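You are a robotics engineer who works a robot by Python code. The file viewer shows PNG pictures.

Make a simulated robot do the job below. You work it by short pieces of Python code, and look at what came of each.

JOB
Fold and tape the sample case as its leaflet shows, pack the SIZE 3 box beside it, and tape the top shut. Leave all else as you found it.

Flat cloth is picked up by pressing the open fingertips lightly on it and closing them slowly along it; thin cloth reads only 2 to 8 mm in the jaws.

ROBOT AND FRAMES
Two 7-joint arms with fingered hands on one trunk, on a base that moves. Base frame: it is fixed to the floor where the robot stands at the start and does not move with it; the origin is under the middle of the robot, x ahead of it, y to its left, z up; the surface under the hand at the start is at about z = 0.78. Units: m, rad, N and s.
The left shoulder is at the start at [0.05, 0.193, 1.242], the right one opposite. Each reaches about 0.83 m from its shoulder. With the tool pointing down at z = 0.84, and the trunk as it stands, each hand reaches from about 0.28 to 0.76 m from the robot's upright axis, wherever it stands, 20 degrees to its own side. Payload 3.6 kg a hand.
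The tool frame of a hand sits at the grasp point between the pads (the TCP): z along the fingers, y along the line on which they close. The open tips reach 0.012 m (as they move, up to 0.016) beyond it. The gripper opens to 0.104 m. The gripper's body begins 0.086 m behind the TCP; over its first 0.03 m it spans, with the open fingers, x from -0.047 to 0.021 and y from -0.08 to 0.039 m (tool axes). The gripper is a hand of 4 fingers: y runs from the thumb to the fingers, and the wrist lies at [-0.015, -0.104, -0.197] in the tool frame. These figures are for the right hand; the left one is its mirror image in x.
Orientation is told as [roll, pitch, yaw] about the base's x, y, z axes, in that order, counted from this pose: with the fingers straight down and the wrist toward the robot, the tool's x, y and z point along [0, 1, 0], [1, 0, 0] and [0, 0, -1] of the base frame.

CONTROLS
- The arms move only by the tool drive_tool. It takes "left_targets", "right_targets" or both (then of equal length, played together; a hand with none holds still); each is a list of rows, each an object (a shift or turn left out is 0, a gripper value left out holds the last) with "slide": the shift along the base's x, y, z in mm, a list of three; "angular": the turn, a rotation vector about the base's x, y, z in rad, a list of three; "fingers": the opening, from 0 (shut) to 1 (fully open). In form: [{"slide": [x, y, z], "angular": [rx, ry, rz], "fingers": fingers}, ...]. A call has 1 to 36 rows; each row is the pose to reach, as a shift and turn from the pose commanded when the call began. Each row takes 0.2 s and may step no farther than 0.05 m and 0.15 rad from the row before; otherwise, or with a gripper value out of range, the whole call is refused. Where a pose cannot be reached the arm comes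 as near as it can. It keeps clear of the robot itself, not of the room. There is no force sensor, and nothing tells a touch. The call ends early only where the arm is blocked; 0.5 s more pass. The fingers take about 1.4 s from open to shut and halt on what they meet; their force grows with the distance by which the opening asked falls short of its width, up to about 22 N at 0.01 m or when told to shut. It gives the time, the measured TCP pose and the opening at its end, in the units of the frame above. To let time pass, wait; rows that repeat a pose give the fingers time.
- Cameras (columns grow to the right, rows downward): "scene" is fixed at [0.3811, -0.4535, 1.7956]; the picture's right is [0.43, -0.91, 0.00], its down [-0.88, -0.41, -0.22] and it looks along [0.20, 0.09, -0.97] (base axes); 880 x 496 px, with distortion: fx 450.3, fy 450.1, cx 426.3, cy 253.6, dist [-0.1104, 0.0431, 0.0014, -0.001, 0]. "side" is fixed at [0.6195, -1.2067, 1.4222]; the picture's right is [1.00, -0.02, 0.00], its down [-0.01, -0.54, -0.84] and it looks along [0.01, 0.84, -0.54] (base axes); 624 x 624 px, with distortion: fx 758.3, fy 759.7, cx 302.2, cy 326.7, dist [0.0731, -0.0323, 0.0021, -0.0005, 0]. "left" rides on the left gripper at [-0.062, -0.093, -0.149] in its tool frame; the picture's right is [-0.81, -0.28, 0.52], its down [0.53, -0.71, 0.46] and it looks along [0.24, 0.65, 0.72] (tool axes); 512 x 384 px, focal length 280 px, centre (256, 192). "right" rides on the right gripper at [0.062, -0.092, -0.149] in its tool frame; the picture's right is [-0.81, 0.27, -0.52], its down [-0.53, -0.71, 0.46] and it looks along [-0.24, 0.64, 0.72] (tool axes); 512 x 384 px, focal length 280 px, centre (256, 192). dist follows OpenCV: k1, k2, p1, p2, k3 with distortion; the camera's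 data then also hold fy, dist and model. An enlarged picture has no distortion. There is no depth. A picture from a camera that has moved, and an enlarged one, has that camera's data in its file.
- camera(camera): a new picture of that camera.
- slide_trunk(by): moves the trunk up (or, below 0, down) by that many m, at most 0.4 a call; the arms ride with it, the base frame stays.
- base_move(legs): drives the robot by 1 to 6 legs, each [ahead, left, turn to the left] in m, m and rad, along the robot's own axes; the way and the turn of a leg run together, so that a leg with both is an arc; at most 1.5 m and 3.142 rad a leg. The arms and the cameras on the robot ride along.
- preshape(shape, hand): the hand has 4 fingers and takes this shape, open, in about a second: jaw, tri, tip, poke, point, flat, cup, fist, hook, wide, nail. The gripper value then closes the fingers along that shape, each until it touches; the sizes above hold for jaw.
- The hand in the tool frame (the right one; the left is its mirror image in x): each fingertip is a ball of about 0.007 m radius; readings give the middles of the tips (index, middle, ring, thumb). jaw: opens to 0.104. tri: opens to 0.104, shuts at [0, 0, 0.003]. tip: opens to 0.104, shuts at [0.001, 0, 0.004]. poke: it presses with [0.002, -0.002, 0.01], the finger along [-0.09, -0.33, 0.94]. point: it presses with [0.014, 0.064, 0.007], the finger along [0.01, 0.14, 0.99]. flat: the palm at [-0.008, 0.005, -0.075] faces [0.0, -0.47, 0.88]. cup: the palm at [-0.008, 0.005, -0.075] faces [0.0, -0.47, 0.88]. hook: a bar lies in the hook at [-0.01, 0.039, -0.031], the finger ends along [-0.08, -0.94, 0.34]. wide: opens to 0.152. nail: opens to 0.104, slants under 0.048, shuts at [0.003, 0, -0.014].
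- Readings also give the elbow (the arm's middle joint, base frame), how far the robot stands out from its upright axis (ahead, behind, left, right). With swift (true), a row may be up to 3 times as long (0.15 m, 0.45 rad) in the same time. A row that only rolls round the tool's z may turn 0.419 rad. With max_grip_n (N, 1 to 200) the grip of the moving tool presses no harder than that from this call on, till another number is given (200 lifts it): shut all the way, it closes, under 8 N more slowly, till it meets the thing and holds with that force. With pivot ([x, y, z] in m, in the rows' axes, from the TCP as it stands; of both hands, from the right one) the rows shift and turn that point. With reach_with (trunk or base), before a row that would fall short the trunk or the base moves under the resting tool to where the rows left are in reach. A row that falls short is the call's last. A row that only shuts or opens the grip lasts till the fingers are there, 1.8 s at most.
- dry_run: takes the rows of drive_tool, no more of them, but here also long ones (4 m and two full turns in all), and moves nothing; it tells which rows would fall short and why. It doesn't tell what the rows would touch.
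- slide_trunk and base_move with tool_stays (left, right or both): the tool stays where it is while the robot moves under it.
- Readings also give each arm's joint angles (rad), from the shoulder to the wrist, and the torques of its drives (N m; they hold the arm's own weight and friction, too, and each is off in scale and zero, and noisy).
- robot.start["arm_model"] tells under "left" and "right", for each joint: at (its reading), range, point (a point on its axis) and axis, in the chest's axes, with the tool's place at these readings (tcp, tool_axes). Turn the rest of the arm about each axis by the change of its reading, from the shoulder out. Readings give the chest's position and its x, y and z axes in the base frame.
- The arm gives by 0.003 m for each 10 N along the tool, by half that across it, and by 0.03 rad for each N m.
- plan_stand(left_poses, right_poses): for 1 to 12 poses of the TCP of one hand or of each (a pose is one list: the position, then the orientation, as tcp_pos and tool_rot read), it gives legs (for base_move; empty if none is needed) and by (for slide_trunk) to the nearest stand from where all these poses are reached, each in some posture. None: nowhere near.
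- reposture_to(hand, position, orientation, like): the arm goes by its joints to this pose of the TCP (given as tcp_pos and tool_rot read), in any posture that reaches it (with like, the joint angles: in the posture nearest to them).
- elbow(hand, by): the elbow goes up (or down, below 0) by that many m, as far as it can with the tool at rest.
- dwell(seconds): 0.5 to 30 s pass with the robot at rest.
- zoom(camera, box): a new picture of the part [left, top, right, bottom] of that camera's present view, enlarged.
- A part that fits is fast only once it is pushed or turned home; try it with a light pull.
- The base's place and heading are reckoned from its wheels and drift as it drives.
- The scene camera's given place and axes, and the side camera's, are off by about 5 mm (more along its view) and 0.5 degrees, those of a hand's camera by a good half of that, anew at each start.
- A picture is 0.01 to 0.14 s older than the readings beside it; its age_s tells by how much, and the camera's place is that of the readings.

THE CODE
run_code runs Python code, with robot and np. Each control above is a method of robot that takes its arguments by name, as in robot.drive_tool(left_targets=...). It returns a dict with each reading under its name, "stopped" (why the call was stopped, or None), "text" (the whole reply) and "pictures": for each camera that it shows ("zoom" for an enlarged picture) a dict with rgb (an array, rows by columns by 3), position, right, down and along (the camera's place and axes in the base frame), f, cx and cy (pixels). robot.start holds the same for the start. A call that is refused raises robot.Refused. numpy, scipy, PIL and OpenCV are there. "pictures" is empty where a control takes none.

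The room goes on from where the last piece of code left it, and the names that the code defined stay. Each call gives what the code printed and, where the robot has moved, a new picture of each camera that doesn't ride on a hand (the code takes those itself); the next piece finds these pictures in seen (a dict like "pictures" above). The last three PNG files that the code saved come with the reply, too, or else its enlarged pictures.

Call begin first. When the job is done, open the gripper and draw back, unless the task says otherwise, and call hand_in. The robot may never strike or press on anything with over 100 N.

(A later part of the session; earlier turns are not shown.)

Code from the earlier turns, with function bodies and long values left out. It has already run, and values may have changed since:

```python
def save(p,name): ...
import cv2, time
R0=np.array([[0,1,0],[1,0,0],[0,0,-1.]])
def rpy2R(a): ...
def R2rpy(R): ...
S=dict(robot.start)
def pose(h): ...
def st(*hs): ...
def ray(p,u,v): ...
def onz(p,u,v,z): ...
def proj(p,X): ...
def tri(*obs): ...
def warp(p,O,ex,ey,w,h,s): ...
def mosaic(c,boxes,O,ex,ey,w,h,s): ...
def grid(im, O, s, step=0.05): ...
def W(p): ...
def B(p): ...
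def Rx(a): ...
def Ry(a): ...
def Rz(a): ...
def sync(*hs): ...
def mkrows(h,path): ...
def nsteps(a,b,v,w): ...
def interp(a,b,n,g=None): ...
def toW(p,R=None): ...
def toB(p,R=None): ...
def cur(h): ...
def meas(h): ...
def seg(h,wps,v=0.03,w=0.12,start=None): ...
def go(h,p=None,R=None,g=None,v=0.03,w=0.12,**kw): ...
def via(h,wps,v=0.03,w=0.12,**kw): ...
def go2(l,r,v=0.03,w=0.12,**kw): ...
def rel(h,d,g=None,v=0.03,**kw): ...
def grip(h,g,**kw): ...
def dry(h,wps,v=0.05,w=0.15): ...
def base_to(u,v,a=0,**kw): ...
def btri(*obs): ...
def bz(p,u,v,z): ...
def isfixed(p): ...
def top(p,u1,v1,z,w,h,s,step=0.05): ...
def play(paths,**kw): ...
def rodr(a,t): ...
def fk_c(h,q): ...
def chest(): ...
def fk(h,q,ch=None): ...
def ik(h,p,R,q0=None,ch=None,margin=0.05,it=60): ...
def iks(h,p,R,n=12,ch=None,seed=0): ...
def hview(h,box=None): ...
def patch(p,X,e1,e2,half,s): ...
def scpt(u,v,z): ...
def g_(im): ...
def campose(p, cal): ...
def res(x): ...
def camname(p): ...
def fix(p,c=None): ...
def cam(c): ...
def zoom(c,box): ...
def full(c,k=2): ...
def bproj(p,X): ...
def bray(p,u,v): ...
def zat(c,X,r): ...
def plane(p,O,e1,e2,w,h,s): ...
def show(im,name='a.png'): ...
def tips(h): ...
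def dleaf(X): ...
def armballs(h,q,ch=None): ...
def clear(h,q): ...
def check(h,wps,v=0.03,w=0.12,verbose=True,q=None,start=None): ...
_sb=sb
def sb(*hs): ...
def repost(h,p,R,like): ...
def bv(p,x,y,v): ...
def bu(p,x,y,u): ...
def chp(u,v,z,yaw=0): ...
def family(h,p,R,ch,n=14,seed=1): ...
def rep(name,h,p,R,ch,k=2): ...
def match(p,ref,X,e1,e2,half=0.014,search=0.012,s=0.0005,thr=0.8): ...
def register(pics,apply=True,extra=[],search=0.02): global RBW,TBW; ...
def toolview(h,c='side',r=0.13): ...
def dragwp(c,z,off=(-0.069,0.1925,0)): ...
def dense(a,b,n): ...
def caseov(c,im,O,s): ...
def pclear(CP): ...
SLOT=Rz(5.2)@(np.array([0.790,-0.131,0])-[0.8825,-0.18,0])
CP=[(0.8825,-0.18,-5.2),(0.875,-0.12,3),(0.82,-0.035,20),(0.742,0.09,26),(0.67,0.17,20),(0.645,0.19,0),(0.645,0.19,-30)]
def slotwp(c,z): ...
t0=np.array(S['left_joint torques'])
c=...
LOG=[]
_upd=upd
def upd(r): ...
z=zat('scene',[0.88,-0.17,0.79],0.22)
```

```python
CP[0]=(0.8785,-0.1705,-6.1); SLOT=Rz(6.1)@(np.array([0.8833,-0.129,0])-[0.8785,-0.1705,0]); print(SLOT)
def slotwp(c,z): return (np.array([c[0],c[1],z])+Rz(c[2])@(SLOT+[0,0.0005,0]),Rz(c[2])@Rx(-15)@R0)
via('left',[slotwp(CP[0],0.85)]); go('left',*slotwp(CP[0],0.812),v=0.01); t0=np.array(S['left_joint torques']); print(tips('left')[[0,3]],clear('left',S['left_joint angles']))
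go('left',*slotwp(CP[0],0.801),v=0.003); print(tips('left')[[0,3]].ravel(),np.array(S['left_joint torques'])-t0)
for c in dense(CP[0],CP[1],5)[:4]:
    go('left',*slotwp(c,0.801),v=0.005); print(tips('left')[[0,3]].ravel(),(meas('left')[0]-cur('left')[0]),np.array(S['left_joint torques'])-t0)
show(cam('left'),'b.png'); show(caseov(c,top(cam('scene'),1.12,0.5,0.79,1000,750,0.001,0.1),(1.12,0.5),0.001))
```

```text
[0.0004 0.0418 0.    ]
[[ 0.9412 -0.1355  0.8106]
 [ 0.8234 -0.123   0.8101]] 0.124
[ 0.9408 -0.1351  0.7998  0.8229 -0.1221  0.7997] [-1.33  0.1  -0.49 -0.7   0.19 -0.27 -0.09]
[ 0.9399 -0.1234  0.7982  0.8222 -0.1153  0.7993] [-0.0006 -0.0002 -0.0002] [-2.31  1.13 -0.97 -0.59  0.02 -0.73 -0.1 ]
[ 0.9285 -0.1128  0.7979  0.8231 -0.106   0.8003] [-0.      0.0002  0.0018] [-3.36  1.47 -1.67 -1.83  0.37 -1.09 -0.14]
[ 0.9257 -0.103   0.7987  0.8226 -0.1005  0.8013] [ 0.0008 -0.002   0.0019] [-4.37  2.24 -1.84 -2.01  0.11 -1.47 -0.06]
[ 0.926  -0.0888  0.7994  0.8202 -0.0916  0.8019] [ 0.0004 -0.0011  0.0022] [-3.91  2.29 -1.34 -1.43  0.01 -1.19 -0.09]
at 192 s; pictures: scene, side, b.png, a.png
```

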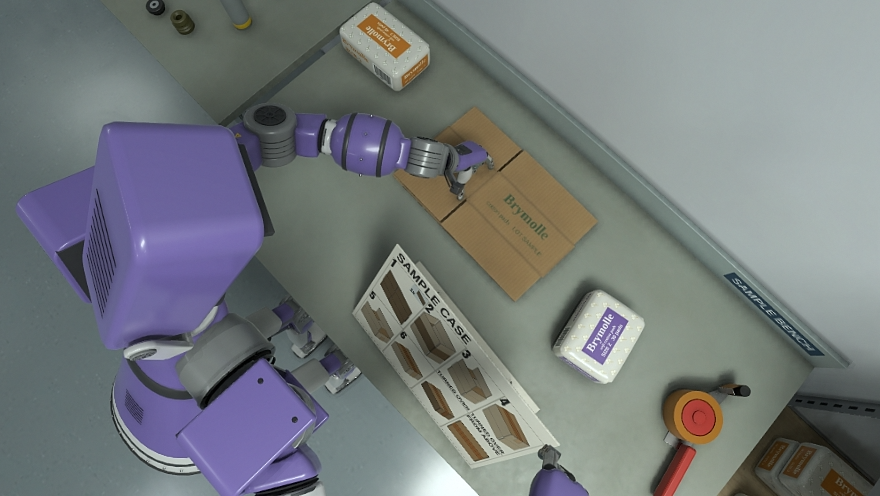

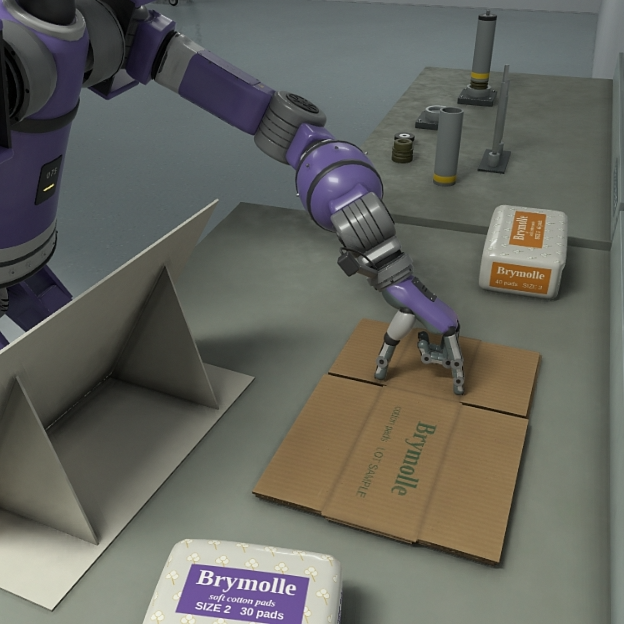

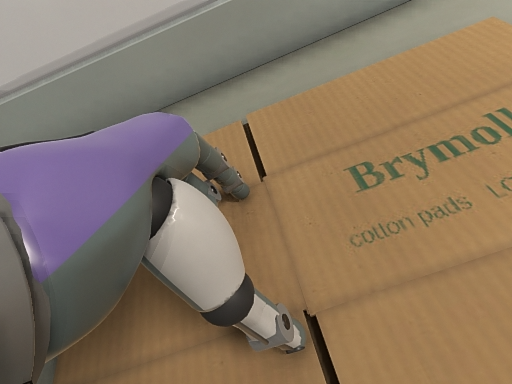

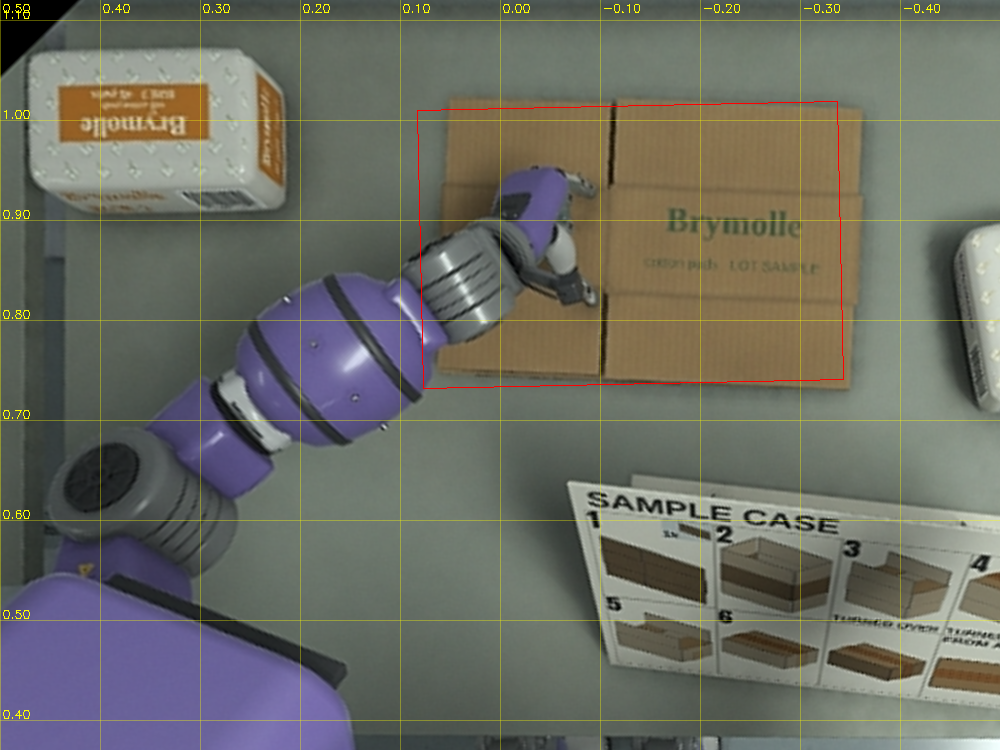

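```python
def topraw(p,u1,v1,z,w,h,s):
    return plane(p,[u1,v1,z],[0,-1,0],[-1,0,0],w,h,s)
def masks(im):
    hsv=cv2.cvtColor(im,cv2.COLOR_RGB2HSV).astype(int); H,Sa,Va=hsv[...,0],hsv[...,1],hsv[...,2]
    card=(H>=10)&(H<=24)&(Sa>70)&(Sa<150)&(Va>55)
    bench=(H>=35)&(H<=95)&(Sa<50)&(Sa>10)&(Va>50)&(Va<170)
    return card,bench
from scipy.optimize import minimize
def fitflat(c0,z=0.792,half=(0.1385,0.2075)):
    p=zat('scene',[c0[0],c0[1],z],0.29); s=0.001; O=(c0[0]+0.3,c0[1]+0.3); im=topraw(p,O[0],O[1],z,600,600,s); card,bench=masks(im)
    sel=cv2.dilate(card.astype(np.uint8),np.ones((25,25)))>0
    yy,xx=np.nonzero((card|bench)&sel); P=np.stack([O[0]-yy*s,O[1]-xx*s],1)[::3]; w=np.where(card[yy,xx],1,-1)[::3]
    def f(x):
        l=(P-x[:2]/1000)@Rz(x[2]/3)[:2,:2]; d=(np.abs(l)-half).max(1); return float((w*np.tanh(d/0.002)).sum())
    r=minimize(f,[c0[0]*1000,c0[1]*1000,c0[2]*3],method='Nelder-Mead',options=dict(initial_simplex=np.array([c0[0]*1000,c0[1]*1000,c0[2]*3])+np.vstack([np.zeros(3),10*np.eye(3)]),xatol=0.1,fatol=1))
    return np.array([r.x[0]/1000,r.x[1]/1000,r.x[2]/3])
rel('left',[0,0.0,0.03]); rel('left',[0,0.02,0.05])
upd(robot.preshape(shape='wide',hand='left')); grip('left',0.97); upd(robot.dwell(seconds=0.5)); print(S['left_fingertips'])
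c=fitflat((0.875,-0.15,-2)); print(c)
show(caseov(c,top(zat('scene',[0.88,-0.15,0.79],0.22),1.06,0.1,0.7945,1250,900,0.0004,0.02),(1.06,0.1),0.0004))
```

```text
[[-0.0056, 0.08, -0.0121], [0.0105, 0.0815, -0.0113], [0.0268, 0.0819, -0.0154], [-0.0006, -0.0808, -0.0127]]
[ 0.8758 -0.1502 -1.5995]
at 198 s; pictures: scene, side, a.png
```

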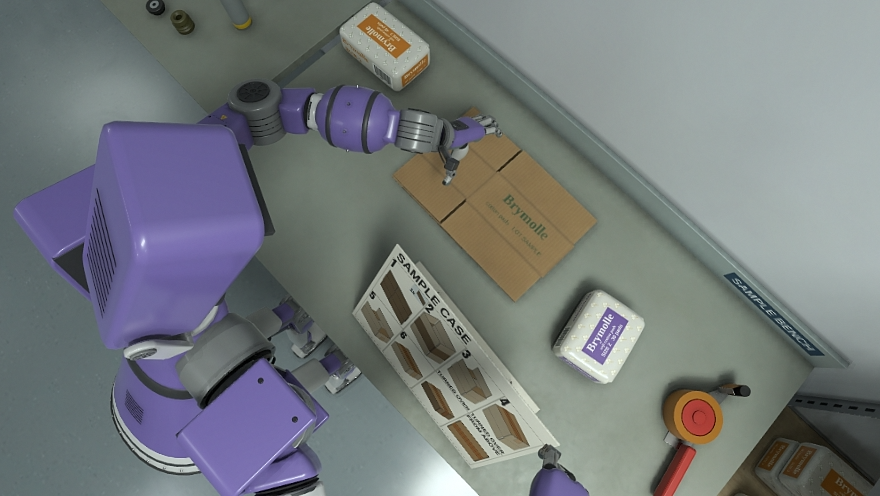

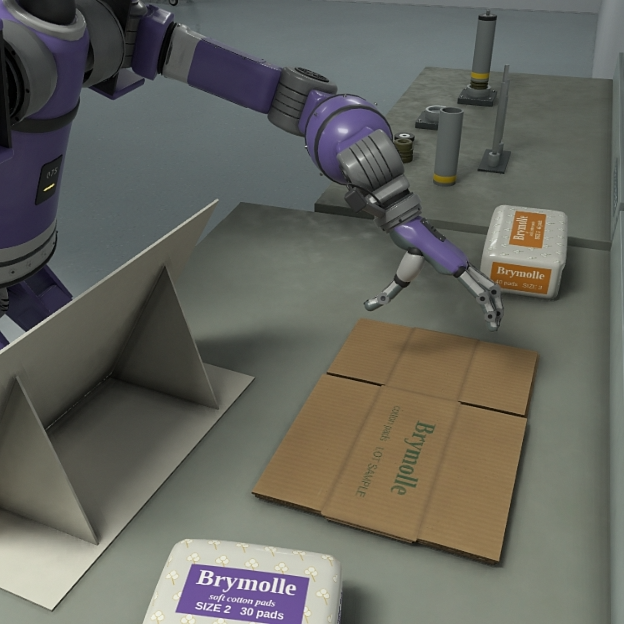

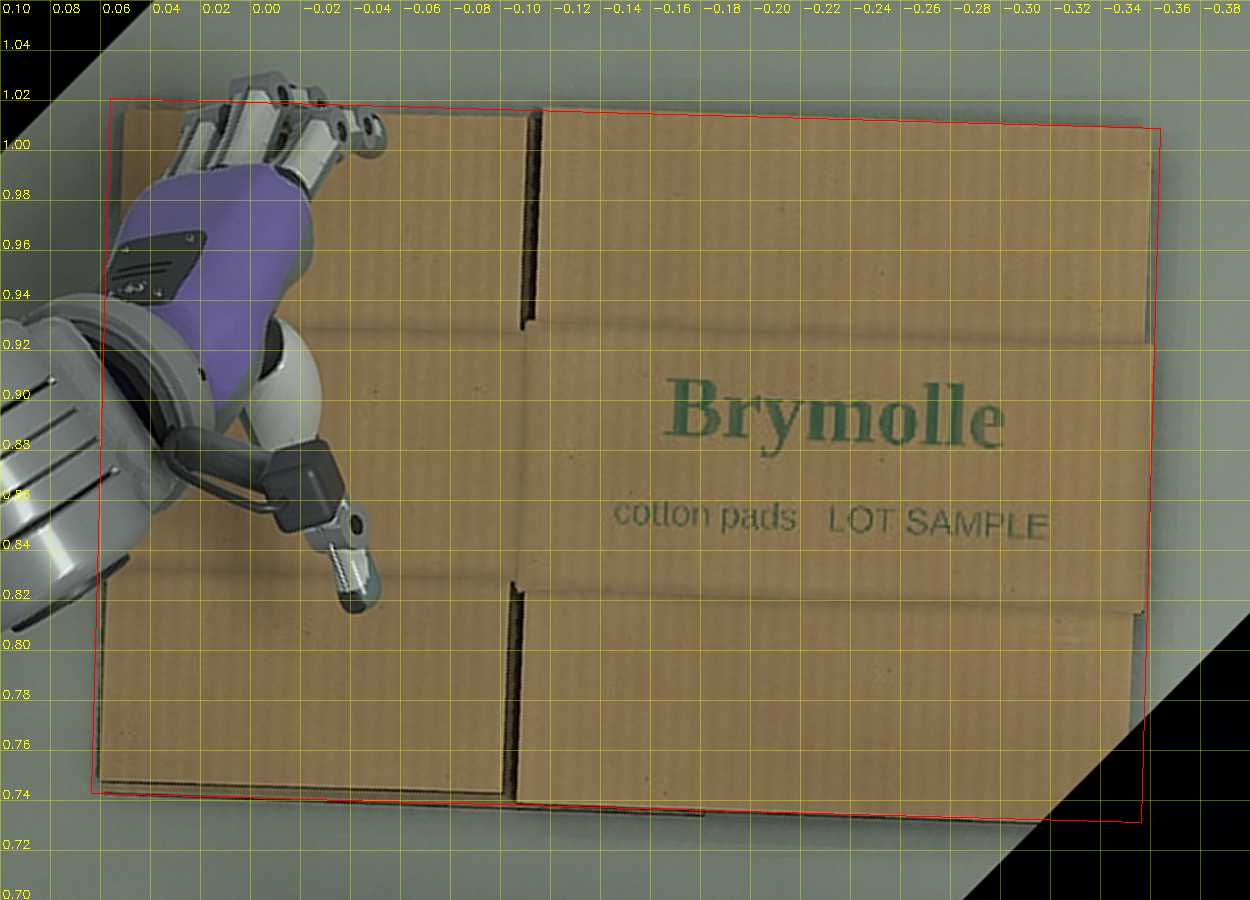

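```python
def twopt(h,mid,yaw,tilt,pitch=0,ft=None,pair=(0,3)):
    # tool pose that puts the middle between index and thumb tips at mid, thumb->index along yaw
    ft=np.array(S[h+'_fingertips'] if ft is None else ft); a,b=ft[pair[0]],ft[pair[1]]
    y=(a-b)/np.linalg.norm(a-b); z=np.array([0,0,1.])-y*y[2]; z/=np.linalg.norm(z); F=np.stack([np.cross(y,z),y,z],1)
    R=Rz(yaw)@Ry(pitch)@Rx(tilt)@R0@F.T
    return np.array(mid)-R@(a+b)/2,R
FT=np.array(S['left_fingertips'])
CP[0]=(0.876,-0.150,-2.0); CP[1]=(0.868,-0.11,5)
SLOT=Rz(2)@(np.array([0.878,-0.1140,0])-[0.876,-0.150,0])
def slotwp(c,z): return twopt('left',np.array([c[0],c[1],z])+Rz(c[2])@SLOT,c[2],12,ft=FT)
print(check('left',[slotwp(CP[0],0.83)]+[slotwp(c,0.797) for c in CP[:5]]))
via('left',[slotwp(CP[0],0.83)]); go('left',*slotwp(CP[0],0.808),v=0.01); t0=np.array(S['left_joint torques']); print(tips('left'),clear('left',S['left_joint angles']))
for z in (0.801,0.798):
    go('left',*slotwp(CP[0],z),v=0.003); print(tips('left')[[0,3]].ravel(),np.array(S['left_joint torques'])-t0)
show(zat('side',[0.88,-0.11,0.79],0.11),'c.png')
for c in dense(CP[0],CP[1],4):
    go('left',*slotwp(c,0.798),v=0.005); print(tips('left')[[0,3]].ravel(),(meas('left')[0]-cur('left')[0]),np.array(S['left_joint torques'])-t0)
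show(cam('left'),'b.png'); print(fitflat(c))
```

```text
left worst (0.15, 'j2 row 5') fails [] leaf 0.057 q_end [ 1.53  0.95 -1.69  2.21  0.37 -1.64  1.71] elbow [0.48 0.41 1.06]
True
[[ 0.9581 -0.1168  0.8062]
 [ 0.9597 -0.1008  0.8088]
 [ 0.9601 -0.0857  0.8161]
 [ 0.7973 -0.1107  0.8066]] 0.059
[ 0.9576 -0.1173  0.8006  0.7969 -0.1113  0.801 ] [-0.25 -0.17 -0.2   0.05  0.01 -0.04  0.01]
[ 0.9581 -0.1171  0.7977  0.7967 -0.111   0.7986] [-2.32  0.19 -0.4  -0.35  0.23 -0.12 -0.04]
[ 0.957  -0.1064  0.7999  0.7943 -0.1054  0.8007] [ 0.0003 -0.0013  0.0015] [-2.43  0.78 -0.14 -0.83  0.41 -0.61 -0.08]
[ 0.952  -0.0934  0.7981  0.7899 -0.0963  0.7993] [-0.0007 -0.0009  0.0007] [-2.78  1.81 -0.32 -1.01  0.3  -0.62 -0.06]
[ 0.9495 -0.0813  0.7983  0.7882 -0.0892  0.7989] [ 0.     -0.0013  0.0008] [-1.84  1.44  0.31 -0.71  0.24 -0.61 -0.01]
[ 0.9467 -0.0683  0.798   0.7854 -0.0818  0.799 ] [ 0.0005 -0.0008  0.0008] [-2.39  1.47  0.3  -0.77  0.43 -0.72 -0.07]
[ 0.8688 -0.1201  1.9349]
at 206 s; pictures: scene, side, c.png, b.png
```

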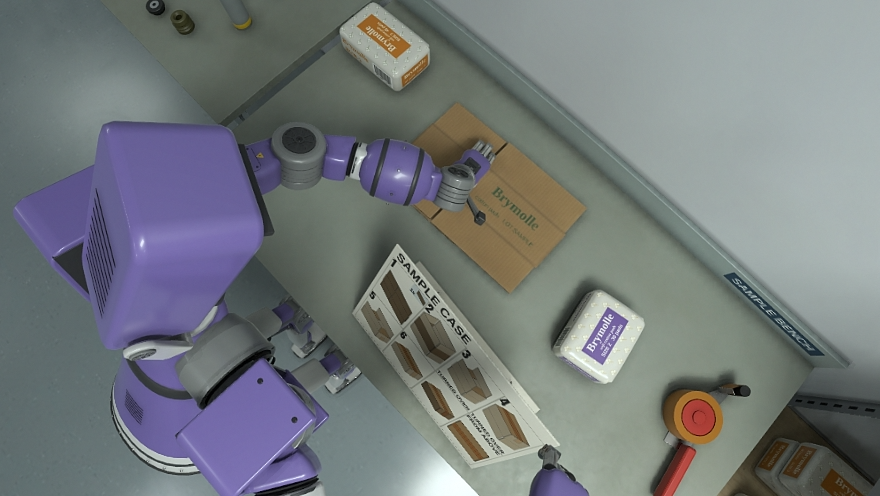

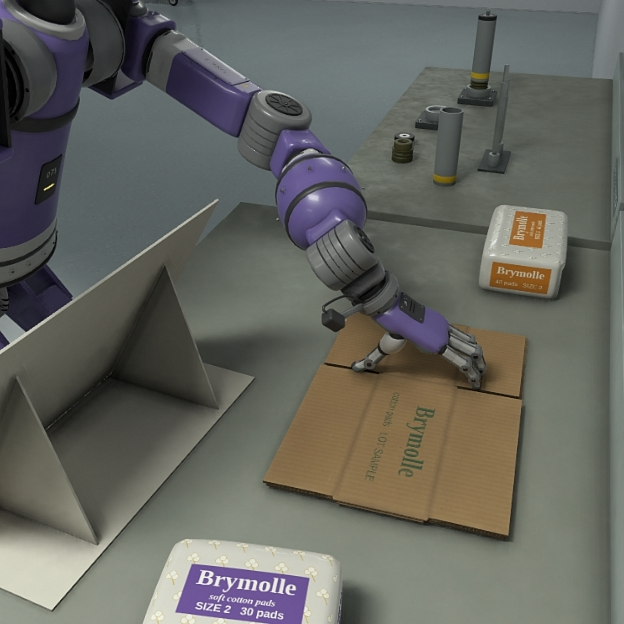

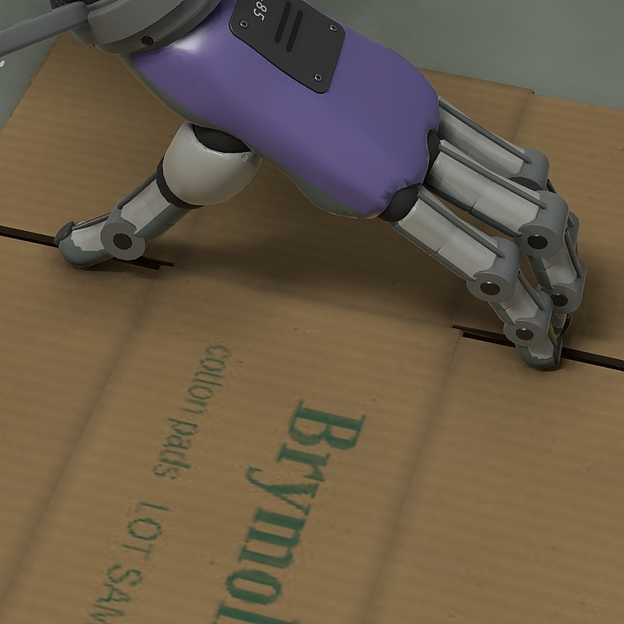

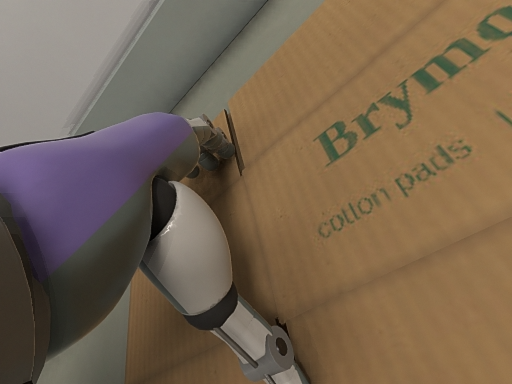

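```python
for c in dense(CP[1],CP[2],4):
    go('left',*slotwp(c,0.798),v=0.006); print(c,fitflat(c),tips('left')[[0,3]].ravel(),np.array(S['left_joint torques'])-t0)
show(cam('left'),'b.png'); show(caseov(c,top(cam('scene'),1.12,0.5,0.79,1000,750,0.001,0.1),(1.12,0.5),0.001))
```

```text
[ 0.856  -0.0912  8.75  ] [ 0.8604 -0.107   3.6146] [ 0.9315 -0.0435  0.7973  0.7717 -0.0674  0.7975] [-1.91  1.25  1.22 -0.53  0.33 -0.63 -0.05]
[ 0.844  -0.0725 12.5   ] [ 0.8499 -0.0913  6.4334] [ 0.9168 -0.0222  0.7981  0.758  -0.0558  0.7992] [-2.63  1.3   1.26 -0.51  0.44 -0.75 -0.08]
[ 0.832  -0.0538 16.25  ] [ 0.8383 -0.0728  8.8071] [ 0.9008  0.0028  0.7974  0.7456 -0.0417  0.7979] [-2.83  1.87  1.45  0.01  0.32 -0.81 -0.04]
[ 0.82  -0.035 20.   ] [ 0.8278 -0.0556 11.5702] [ 0.8845  0.0257  0.7967  0.7325 -0.0292  0.7985] [-3.08  1.36  2.18  0.13  0.39 -0.64  0.05]
at 210 s; pictures: scene, side, b.png, a.png
```

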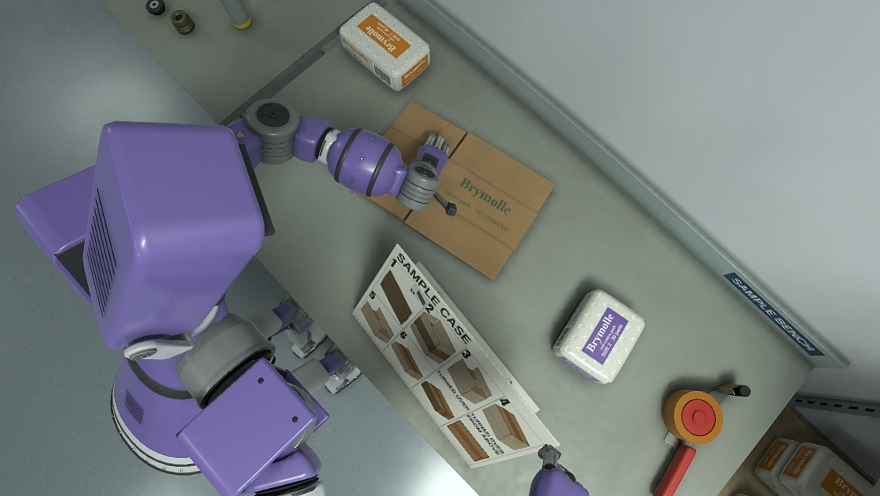

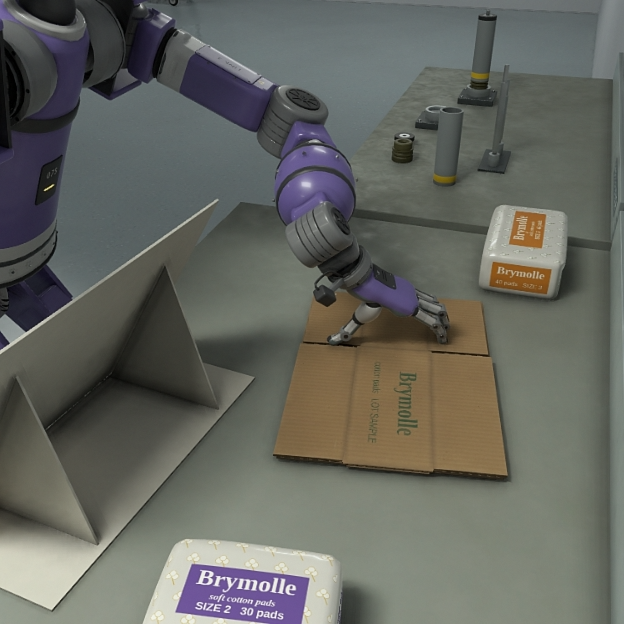

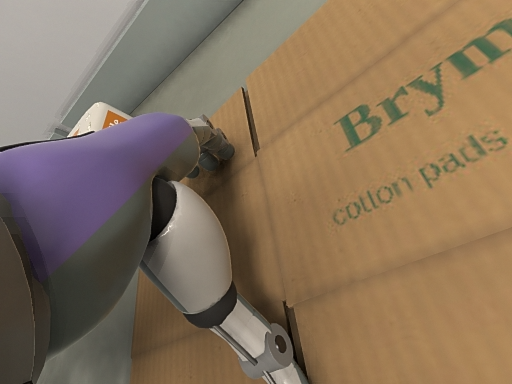

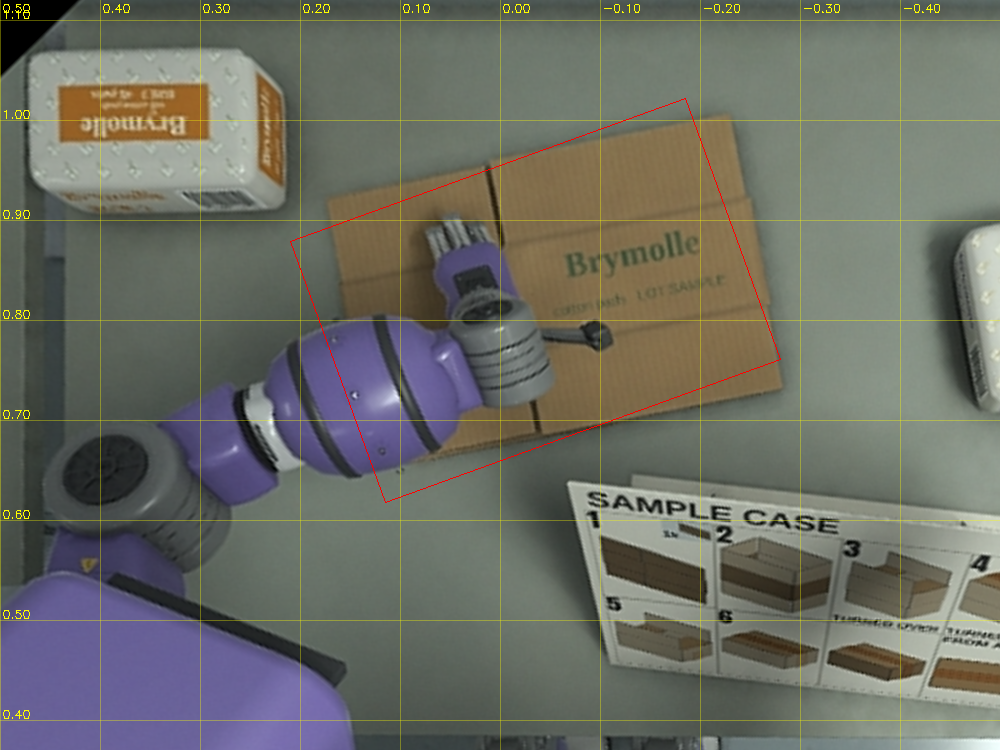

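```python
def dragto(h,c,tgt,n,v=0.008):
    for i in range(n):
        d=(np.array(tgt)-c)/(n-i); p,R=cur(h); c3=np.r_[c[:2],0]
        path=[(Rz(d[2]*t)@(p-c3)+c3+np.r_[d[:2]*t,0],Rz(d[2]*t)@R) for t in (0.5,1)]
        via(h,path,v=v); c=fitflat(c+d*0.8); print(c,pclear([c,c]),clear(h,S[h+'_joint angles']))
    return c
c=np.array([0.8278,-0.0556,11.57])
c=dragto('left',c,(0.79,0.01,19),3); c=dragto('left',c,(0.735,0.11,20),3); sb('left')
show(caseov(c,top(cam('scene'),1.12,0.5,0.79,1000,750,0.001,0.1),(1.12,0.5),0.001))
```

```text
[ 0.8137 -0.0378 11.9796] [(0.019, 5)] 0.095
[ 0.8015 -0.0163 14.6087] [(0.024, 5)] 0.097
[ 0.7901  0.0028 14.617 ] [(0.031, 5)] 0.104
[ 0.771   0.0356 14.9102] [(0.024, 0)] 0.121
[ 0.7518  0.0671 14.9383] [(0.014, 0)] 0.144
[ 0.7337  0.1015 15.6614] [(0.008, 0)] 0.172
left p [0.6943 0.1806 0.7867] err mm [-0.3 -1.5  0.2] rot err [-0.4  0.1  0.1] open 0.1471 q [1.531, 0.714, -1.555, 1.96, 0.545, -1.855, 1.895] el [0.527 0.356 1.039]
t 219.1 base [ 0.238 -0.023] 0.2 chest [ 0.291 -0.02   1.177] bow 28.2 trunk [-0.402, 0.135]
leaf clearance 0.143
at 219 s; pictures: scene, side, a.png
```

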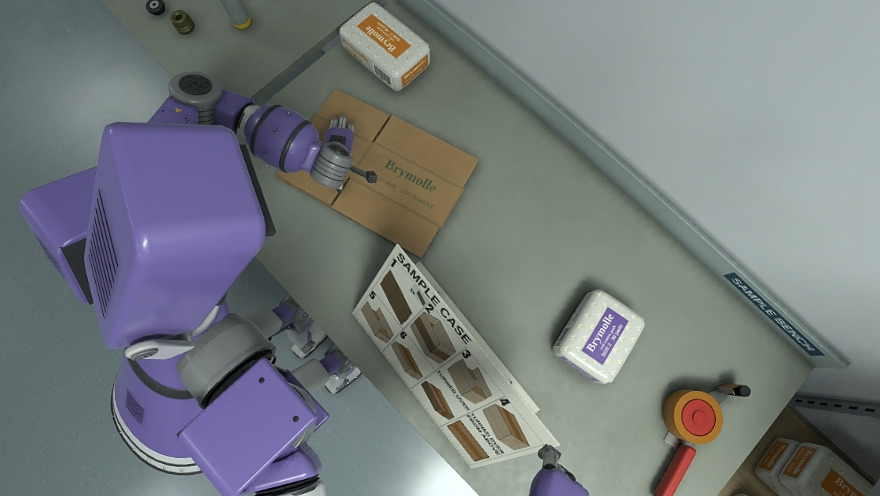

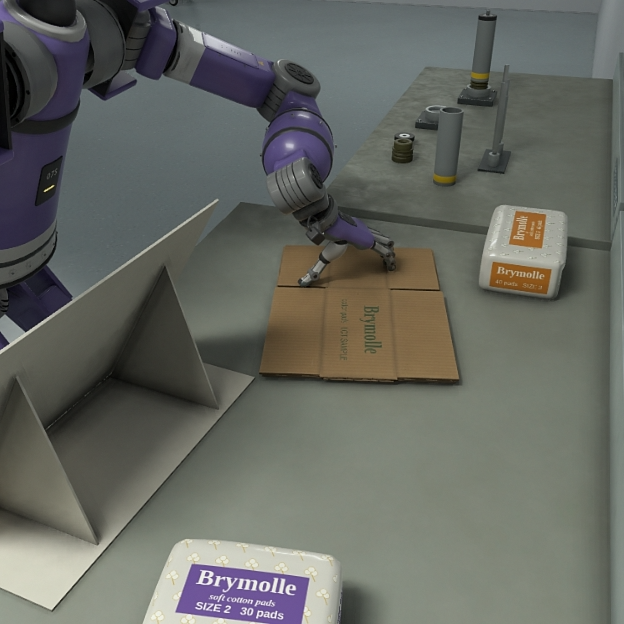

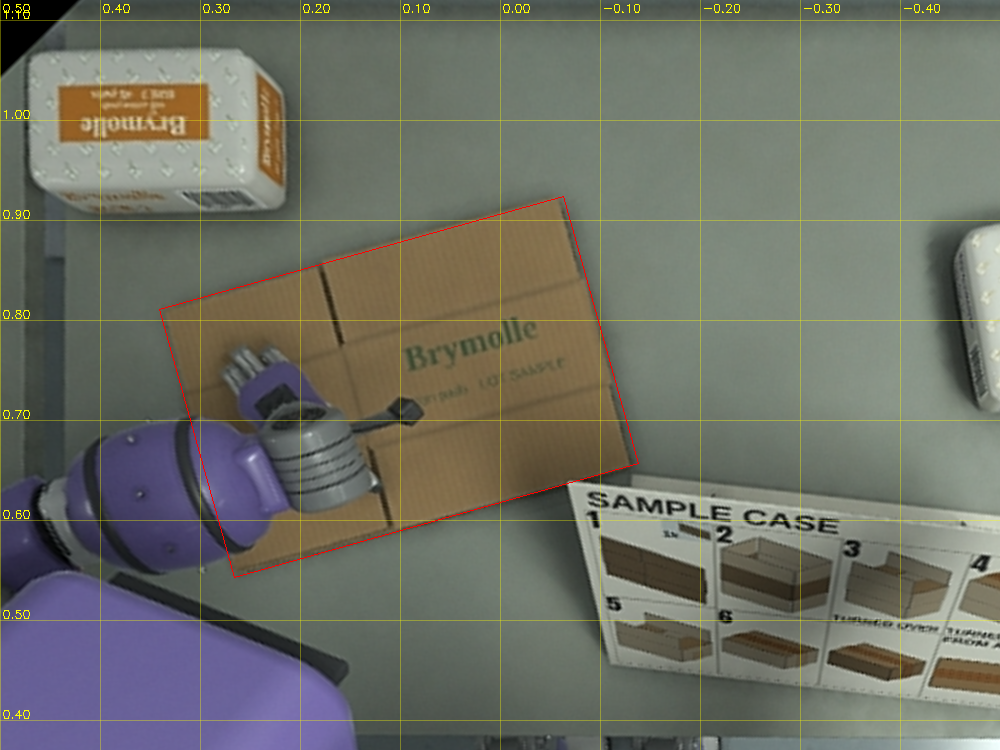

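```python
c=dragto('left',c,(0.72,0.15,14),2)
rel('left',[0,0,0.04]); go('left',[0.70,0.18,0.98],R0)
r=upd(robot.slide_trunk(by=0.06)); sync(); sb()
r=base_to(0.17,0.30); sb()
```

```text
[ 0.7269  0.1249 14.8405] [(0.019, 0)] 0.195
[ 0.7199  0.1502 14.0302] [(0.047, 0)] 0.219
left p [0.6998 0.179  1.0394] err mm [0. 0. 0.] rot err [0. 0. 0.] open 0.1504 q [1.283, 0.991, -0.785, 2.267, 0.855, -1.611, 0.983] el [0.449 0.425 1.134]
right p [ 0.4912 -0.4927  1.2594] err mm [0. 0. 0.] rot err [0. 0. 0.] open 0.0604 q [1.688, 2.121, -0.689, 1.899, 2.096, -1.503, -0.183] el [ 0.156 -0.489  1.294]
t 225.4 base [ 0.238 -0.023] 0.2 chest [ 0.271 -0.019  1.241] bow 21.6 trunk [-0.462, 0.075]
leaf clearance 0.201
base stop: None
left p [0.634  0.4994 1.0388] err mm [0. 0. 0.] rot err [0. 0. 0.] open 0.1504 q [1.279, 0.988, -0.777, 2.271, 0.853, -1.618, 0.981] el [0.384 0.744 1.134]
right p [ 0.4232 -0.1702  1.2595] err mm [0. 0. 0.] rot err [0. 0. 0.] open 0.0604 q [1.688, 2.122, -0.686, 1.897, 2.098, -1.504, -0.183] el [ 0.089 -0.166  1.295]
t 228.9 base [0.169 0.302] 0.1 chest [0.205 0.302 1.241] bow 21.6 trunk [-0.462, 0.074]
leaf clearance 0.232
at 229 s; pictures: scene, side, 364_zoom.png, 367_zoom.png
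```

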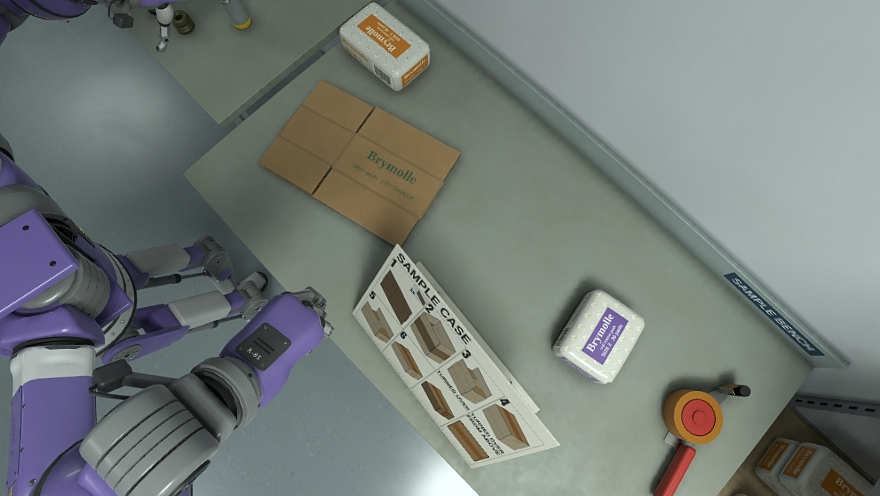

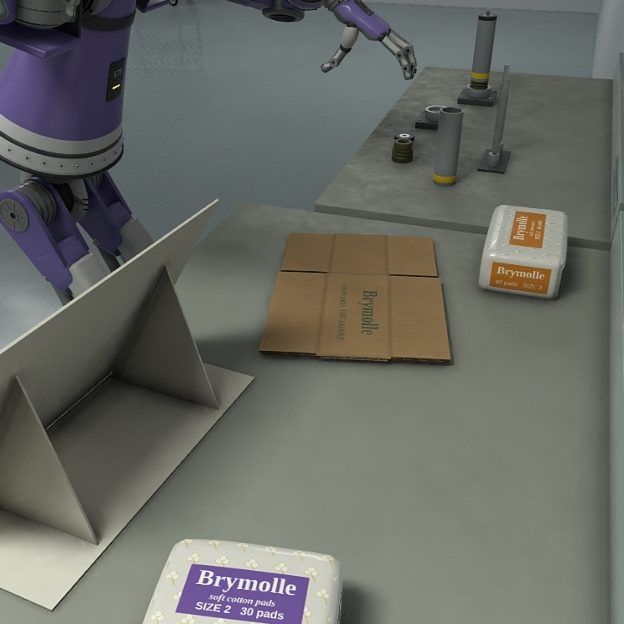

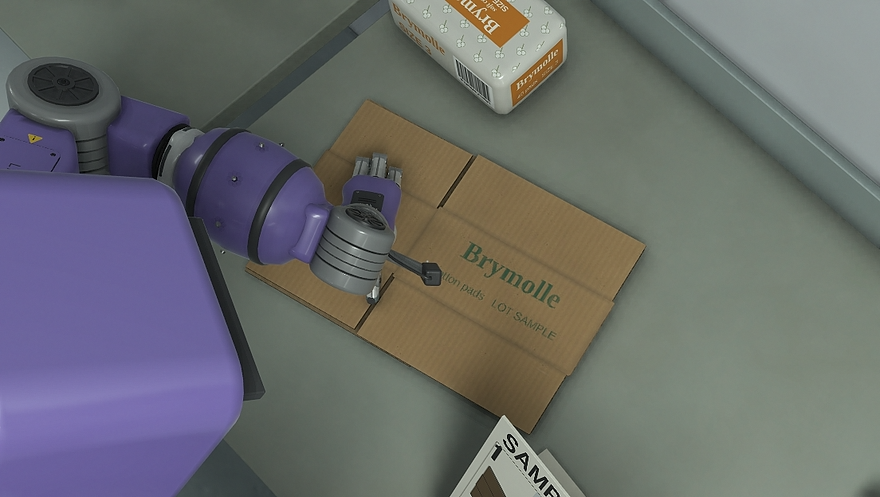

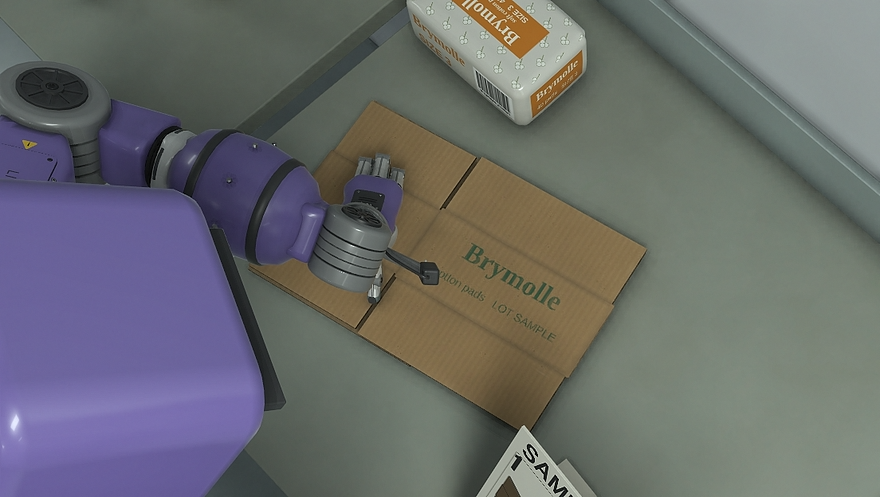

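```python
sd=cam('side'); TALL=[]
for (a,b),r_ in ((((444,180),(451,110)),0.025),(((495,160),(507,67)),0.012),(((477,95),(488,14)),0.03)):
    X=bz(sd,*a,0.778); o,d=bray(sd,*b); t=((X-o)[:2]@d[:2])/(d[:2]@d[:2]); TALL.append((X[0],X[1],(o+t*d)[2],r_))
print(np.round(TALL,3), bz(sd,402,158,0.778))
def dtall(X):
    return np.min([np.hypot(np.maximum(np.hypot(X[:,0]-a,X[:,1]-b)-r,0),np.maximum(X[:,2]-z,0)) for a,b,z,r in TALL],0)
def clear(h,q):
    b=armballs(h,q); return round(float((np.minimum(dleaf(b[:,:3]),dtall(b[:,:3]))-b[:,3]).min()),3)
def sb(*hs):
    _sb(*hs); print('clearance L,R',clear('left',S['left_joint angles']),clear('right',S['right_joint angles']))
register([full('right')])
c=fitflat(c); print(c)
def midwp(c,z): return twopt('left',np.array([c[0],c[1],z])+Rz(c[2])@[0,0.02,0],c[2],12,ft=FT)
check('left',[midwp(c,0.85),midwp(c,0.798),midwp((0.65,0.19,-45),0.798)])
via('left',[midwp(c,0.84)]); go('left',*midwp(c,0.808),v=0.01); go('left',*midwp(c,0.798),v=0.004)
c=dragto('left',c,(0.67,0.185,-5),4); c=dragto('left',c,(0.65,0.19,-30),5); sb('left')
show(caseov(c,top(cam('scene'),1.12,0.5,0.79,1000,750,0.001,0.1),(1.12,0.5),0.001))
```

```text
[[0.775 0.688 0.933 0.025]
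 [0.868 0.845 0.989 0.012]
 [0.757 1.353 0.997 0.03 ]] [0.6578 0.7921 0.778 ]
register n 57 du,dv mm [-1.3  2.1] dyaw -0.11 median res mm 0.23
[ 0.7198  0.1501 14.0346]
left worst (0.03, 'j2 row 15') fails [(14, 0.004), (15, 0.011)] leaf 0.176 q_end [ 1.47  0.17 -1.77  1.43  0.44 -0.9   0.89] elbow [0.5  0.52 1.08]
NOTE ['left hand out of reach, approached as far as the arm can: row 4 (row 4: joint 2 at its end (1 is at the shoulder); short by 0.009 m and 0.0 rad)']
STOPPED: None
Traceback (most recent call last):
  File "code47", line 16, in <module>
    via('left',[midwp(c,0.84)]); go('left',*midwp(c,0.808),v=0.01); go('left',*midwp(c,0.798),v=0.004)
                                 ~~^^^^^^^^^^^^^^^^^^^^^^^^^^^^^^^
  File "code8", line 20, in go
    return play({h:seg(h,[(p,R,g)],v,w)},**kw)
  File "code13", line 11, in play
    print('STOPPED:',r['stopped']); sync(*paths.keys()); raise RuntimeError('motion stopped')
                                                         ^^^^^^^^^^^^^^^^^^^^^^^^^^^^^^^^^^^^
RuntimeError: motion stopped
at 233 s; pictures: scene, side, 377_zoom.png, 378_zoom.png, 380_zoom.png
```

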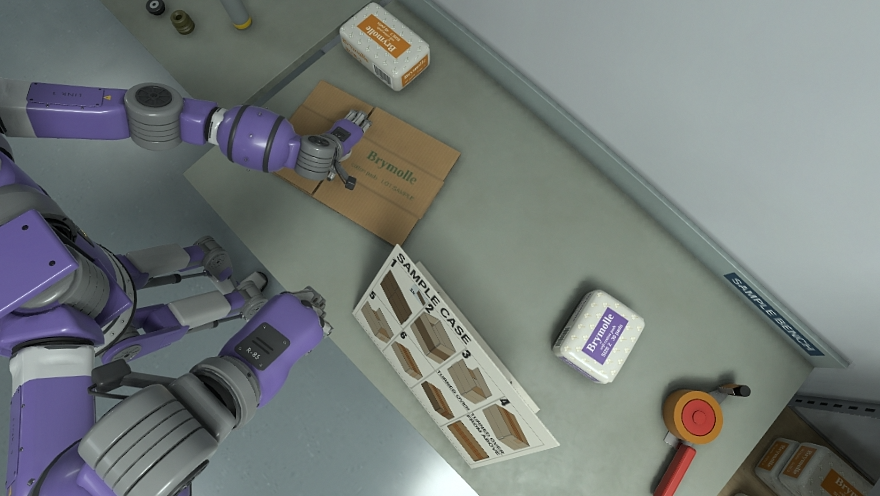

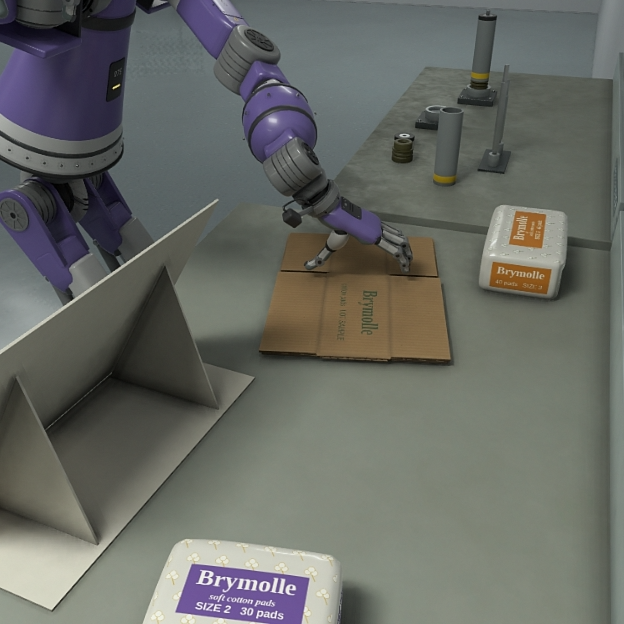

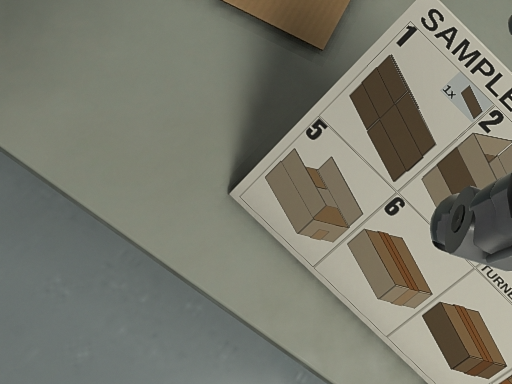

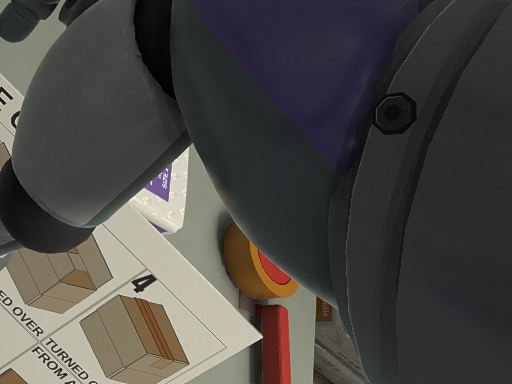

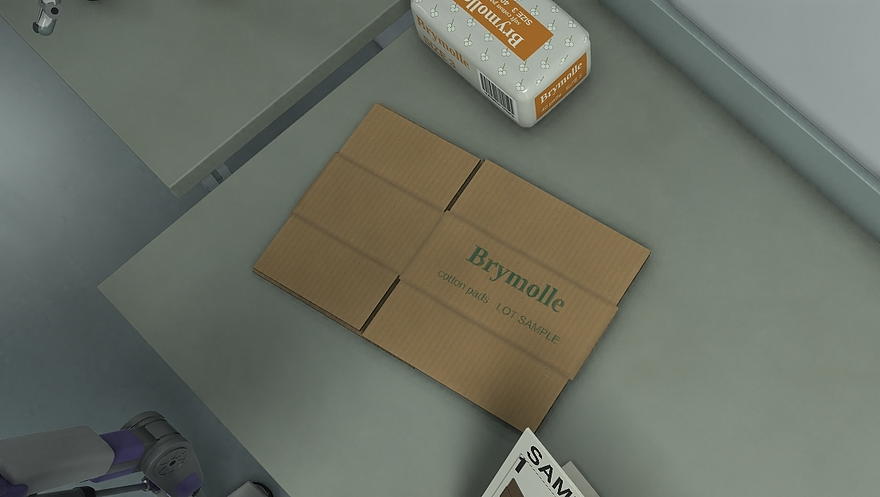

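```python
rel('left',[-0.01,0.01,0.02])
def midwp(c,z,yaw): return twopt('left',np.array([c[0],c[1],z])+Rz(c[2])@[-0.005,0.015,0],yaw,3,ft=FT)
assert check('left',[midwp(c,0.84,5),midwp(c,0.798,5),midwp((0.65,0.19,-30),0.798,-55)])
via('left',[midwp(c,0.83,5)]); go('left',*midwp(c,0.808,5),v=0.01); go('left',*midwp(c,0.798,5),v=0.004)
c=dragto('left',c,(0.67,0.185,-5),4); c=dragto('left',c,(0.65,0.19,-30),5); sb('left')
show(caseov(c,top(cam('scene'),1.12,0.5,0.79,1000,750,0.001,0.1),(1.12,0.5),0.001))
```

```text
left worst (0.18, 'j2 row 0') fails [] leaf 0.187 q_end [ 1.52  0.24 -1.8   1.42  0.73 -0.65  0.64] elbow [0.5  0.54 1.1 ]
[ 0.7198  0.1502 13.9892] [(0.047, 0)] 0.207
[ 0.7193  0.1504 13.9023] [(0.048, 0)] 0.227
[ 0.7101  0.1521 16.6008] [(0.045, 0)] 0.262
[ 0.6925  0.1574 22.2488] [(0.044, 0)] 0.255
[ 0.6921  0.1578 22.2619] [(0.044, 0)] 0.249
[ 0.6921  0.158  22.3063] [(0.044, 0)] 0.23
[ 0.6923  0.1582 22.2403] [(0.044, 0)] 0.202
[ 0.6925  0.1576 22.1258] [(0.044, 0)] 0.219
NOTE ['left hand out of reach, approached as far as the arm can: row 1 (row 1: the arm is stretched; short by 0.008 m and 0.087 rad)']
STOPPED: None
Traceback (most recent call last):
  File "code48", line 6, in <module>
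    c=dragto('left',c,(0.67,0.185,-5),4); c=dragto('left',c,(0.65,0.19,-30),5); sb('left')
                                            ~~~~~~^^^^^^^^^^^^^^^^^^^^^^^^^^^^
  File "code45", line 6, in dragto
    via(h,path,v=v); c=fitflat(c+d*0.8); print(c,pclear([c,c]),clear(h,S[h+'_joint angles']))
    ~~~^^^^^^^^^^^^
  File "code8", line 21, in via
    def via(h,wps,v=0.03,w=0.12,**kw): return play({h:seg(h,wps,v,w)},**kw)
                                              ~~~~^^^^^^^^^^^^^^^^^^^^^^^^^
  File "code13", line 11, in play
    print('STOPPED:',r['stopped']); sync(*paths.keys()); raise RuntimeError('motion stopped')
                                                         ^^^^^^^^^^^^^^^^^^^^^^^^^^^^^^^^^^^^
RuntimeError: motion stopped
at 248 s; pictures: scene, side, 405_zoom.png, 408_zoom.png, 411_zoom.png
```

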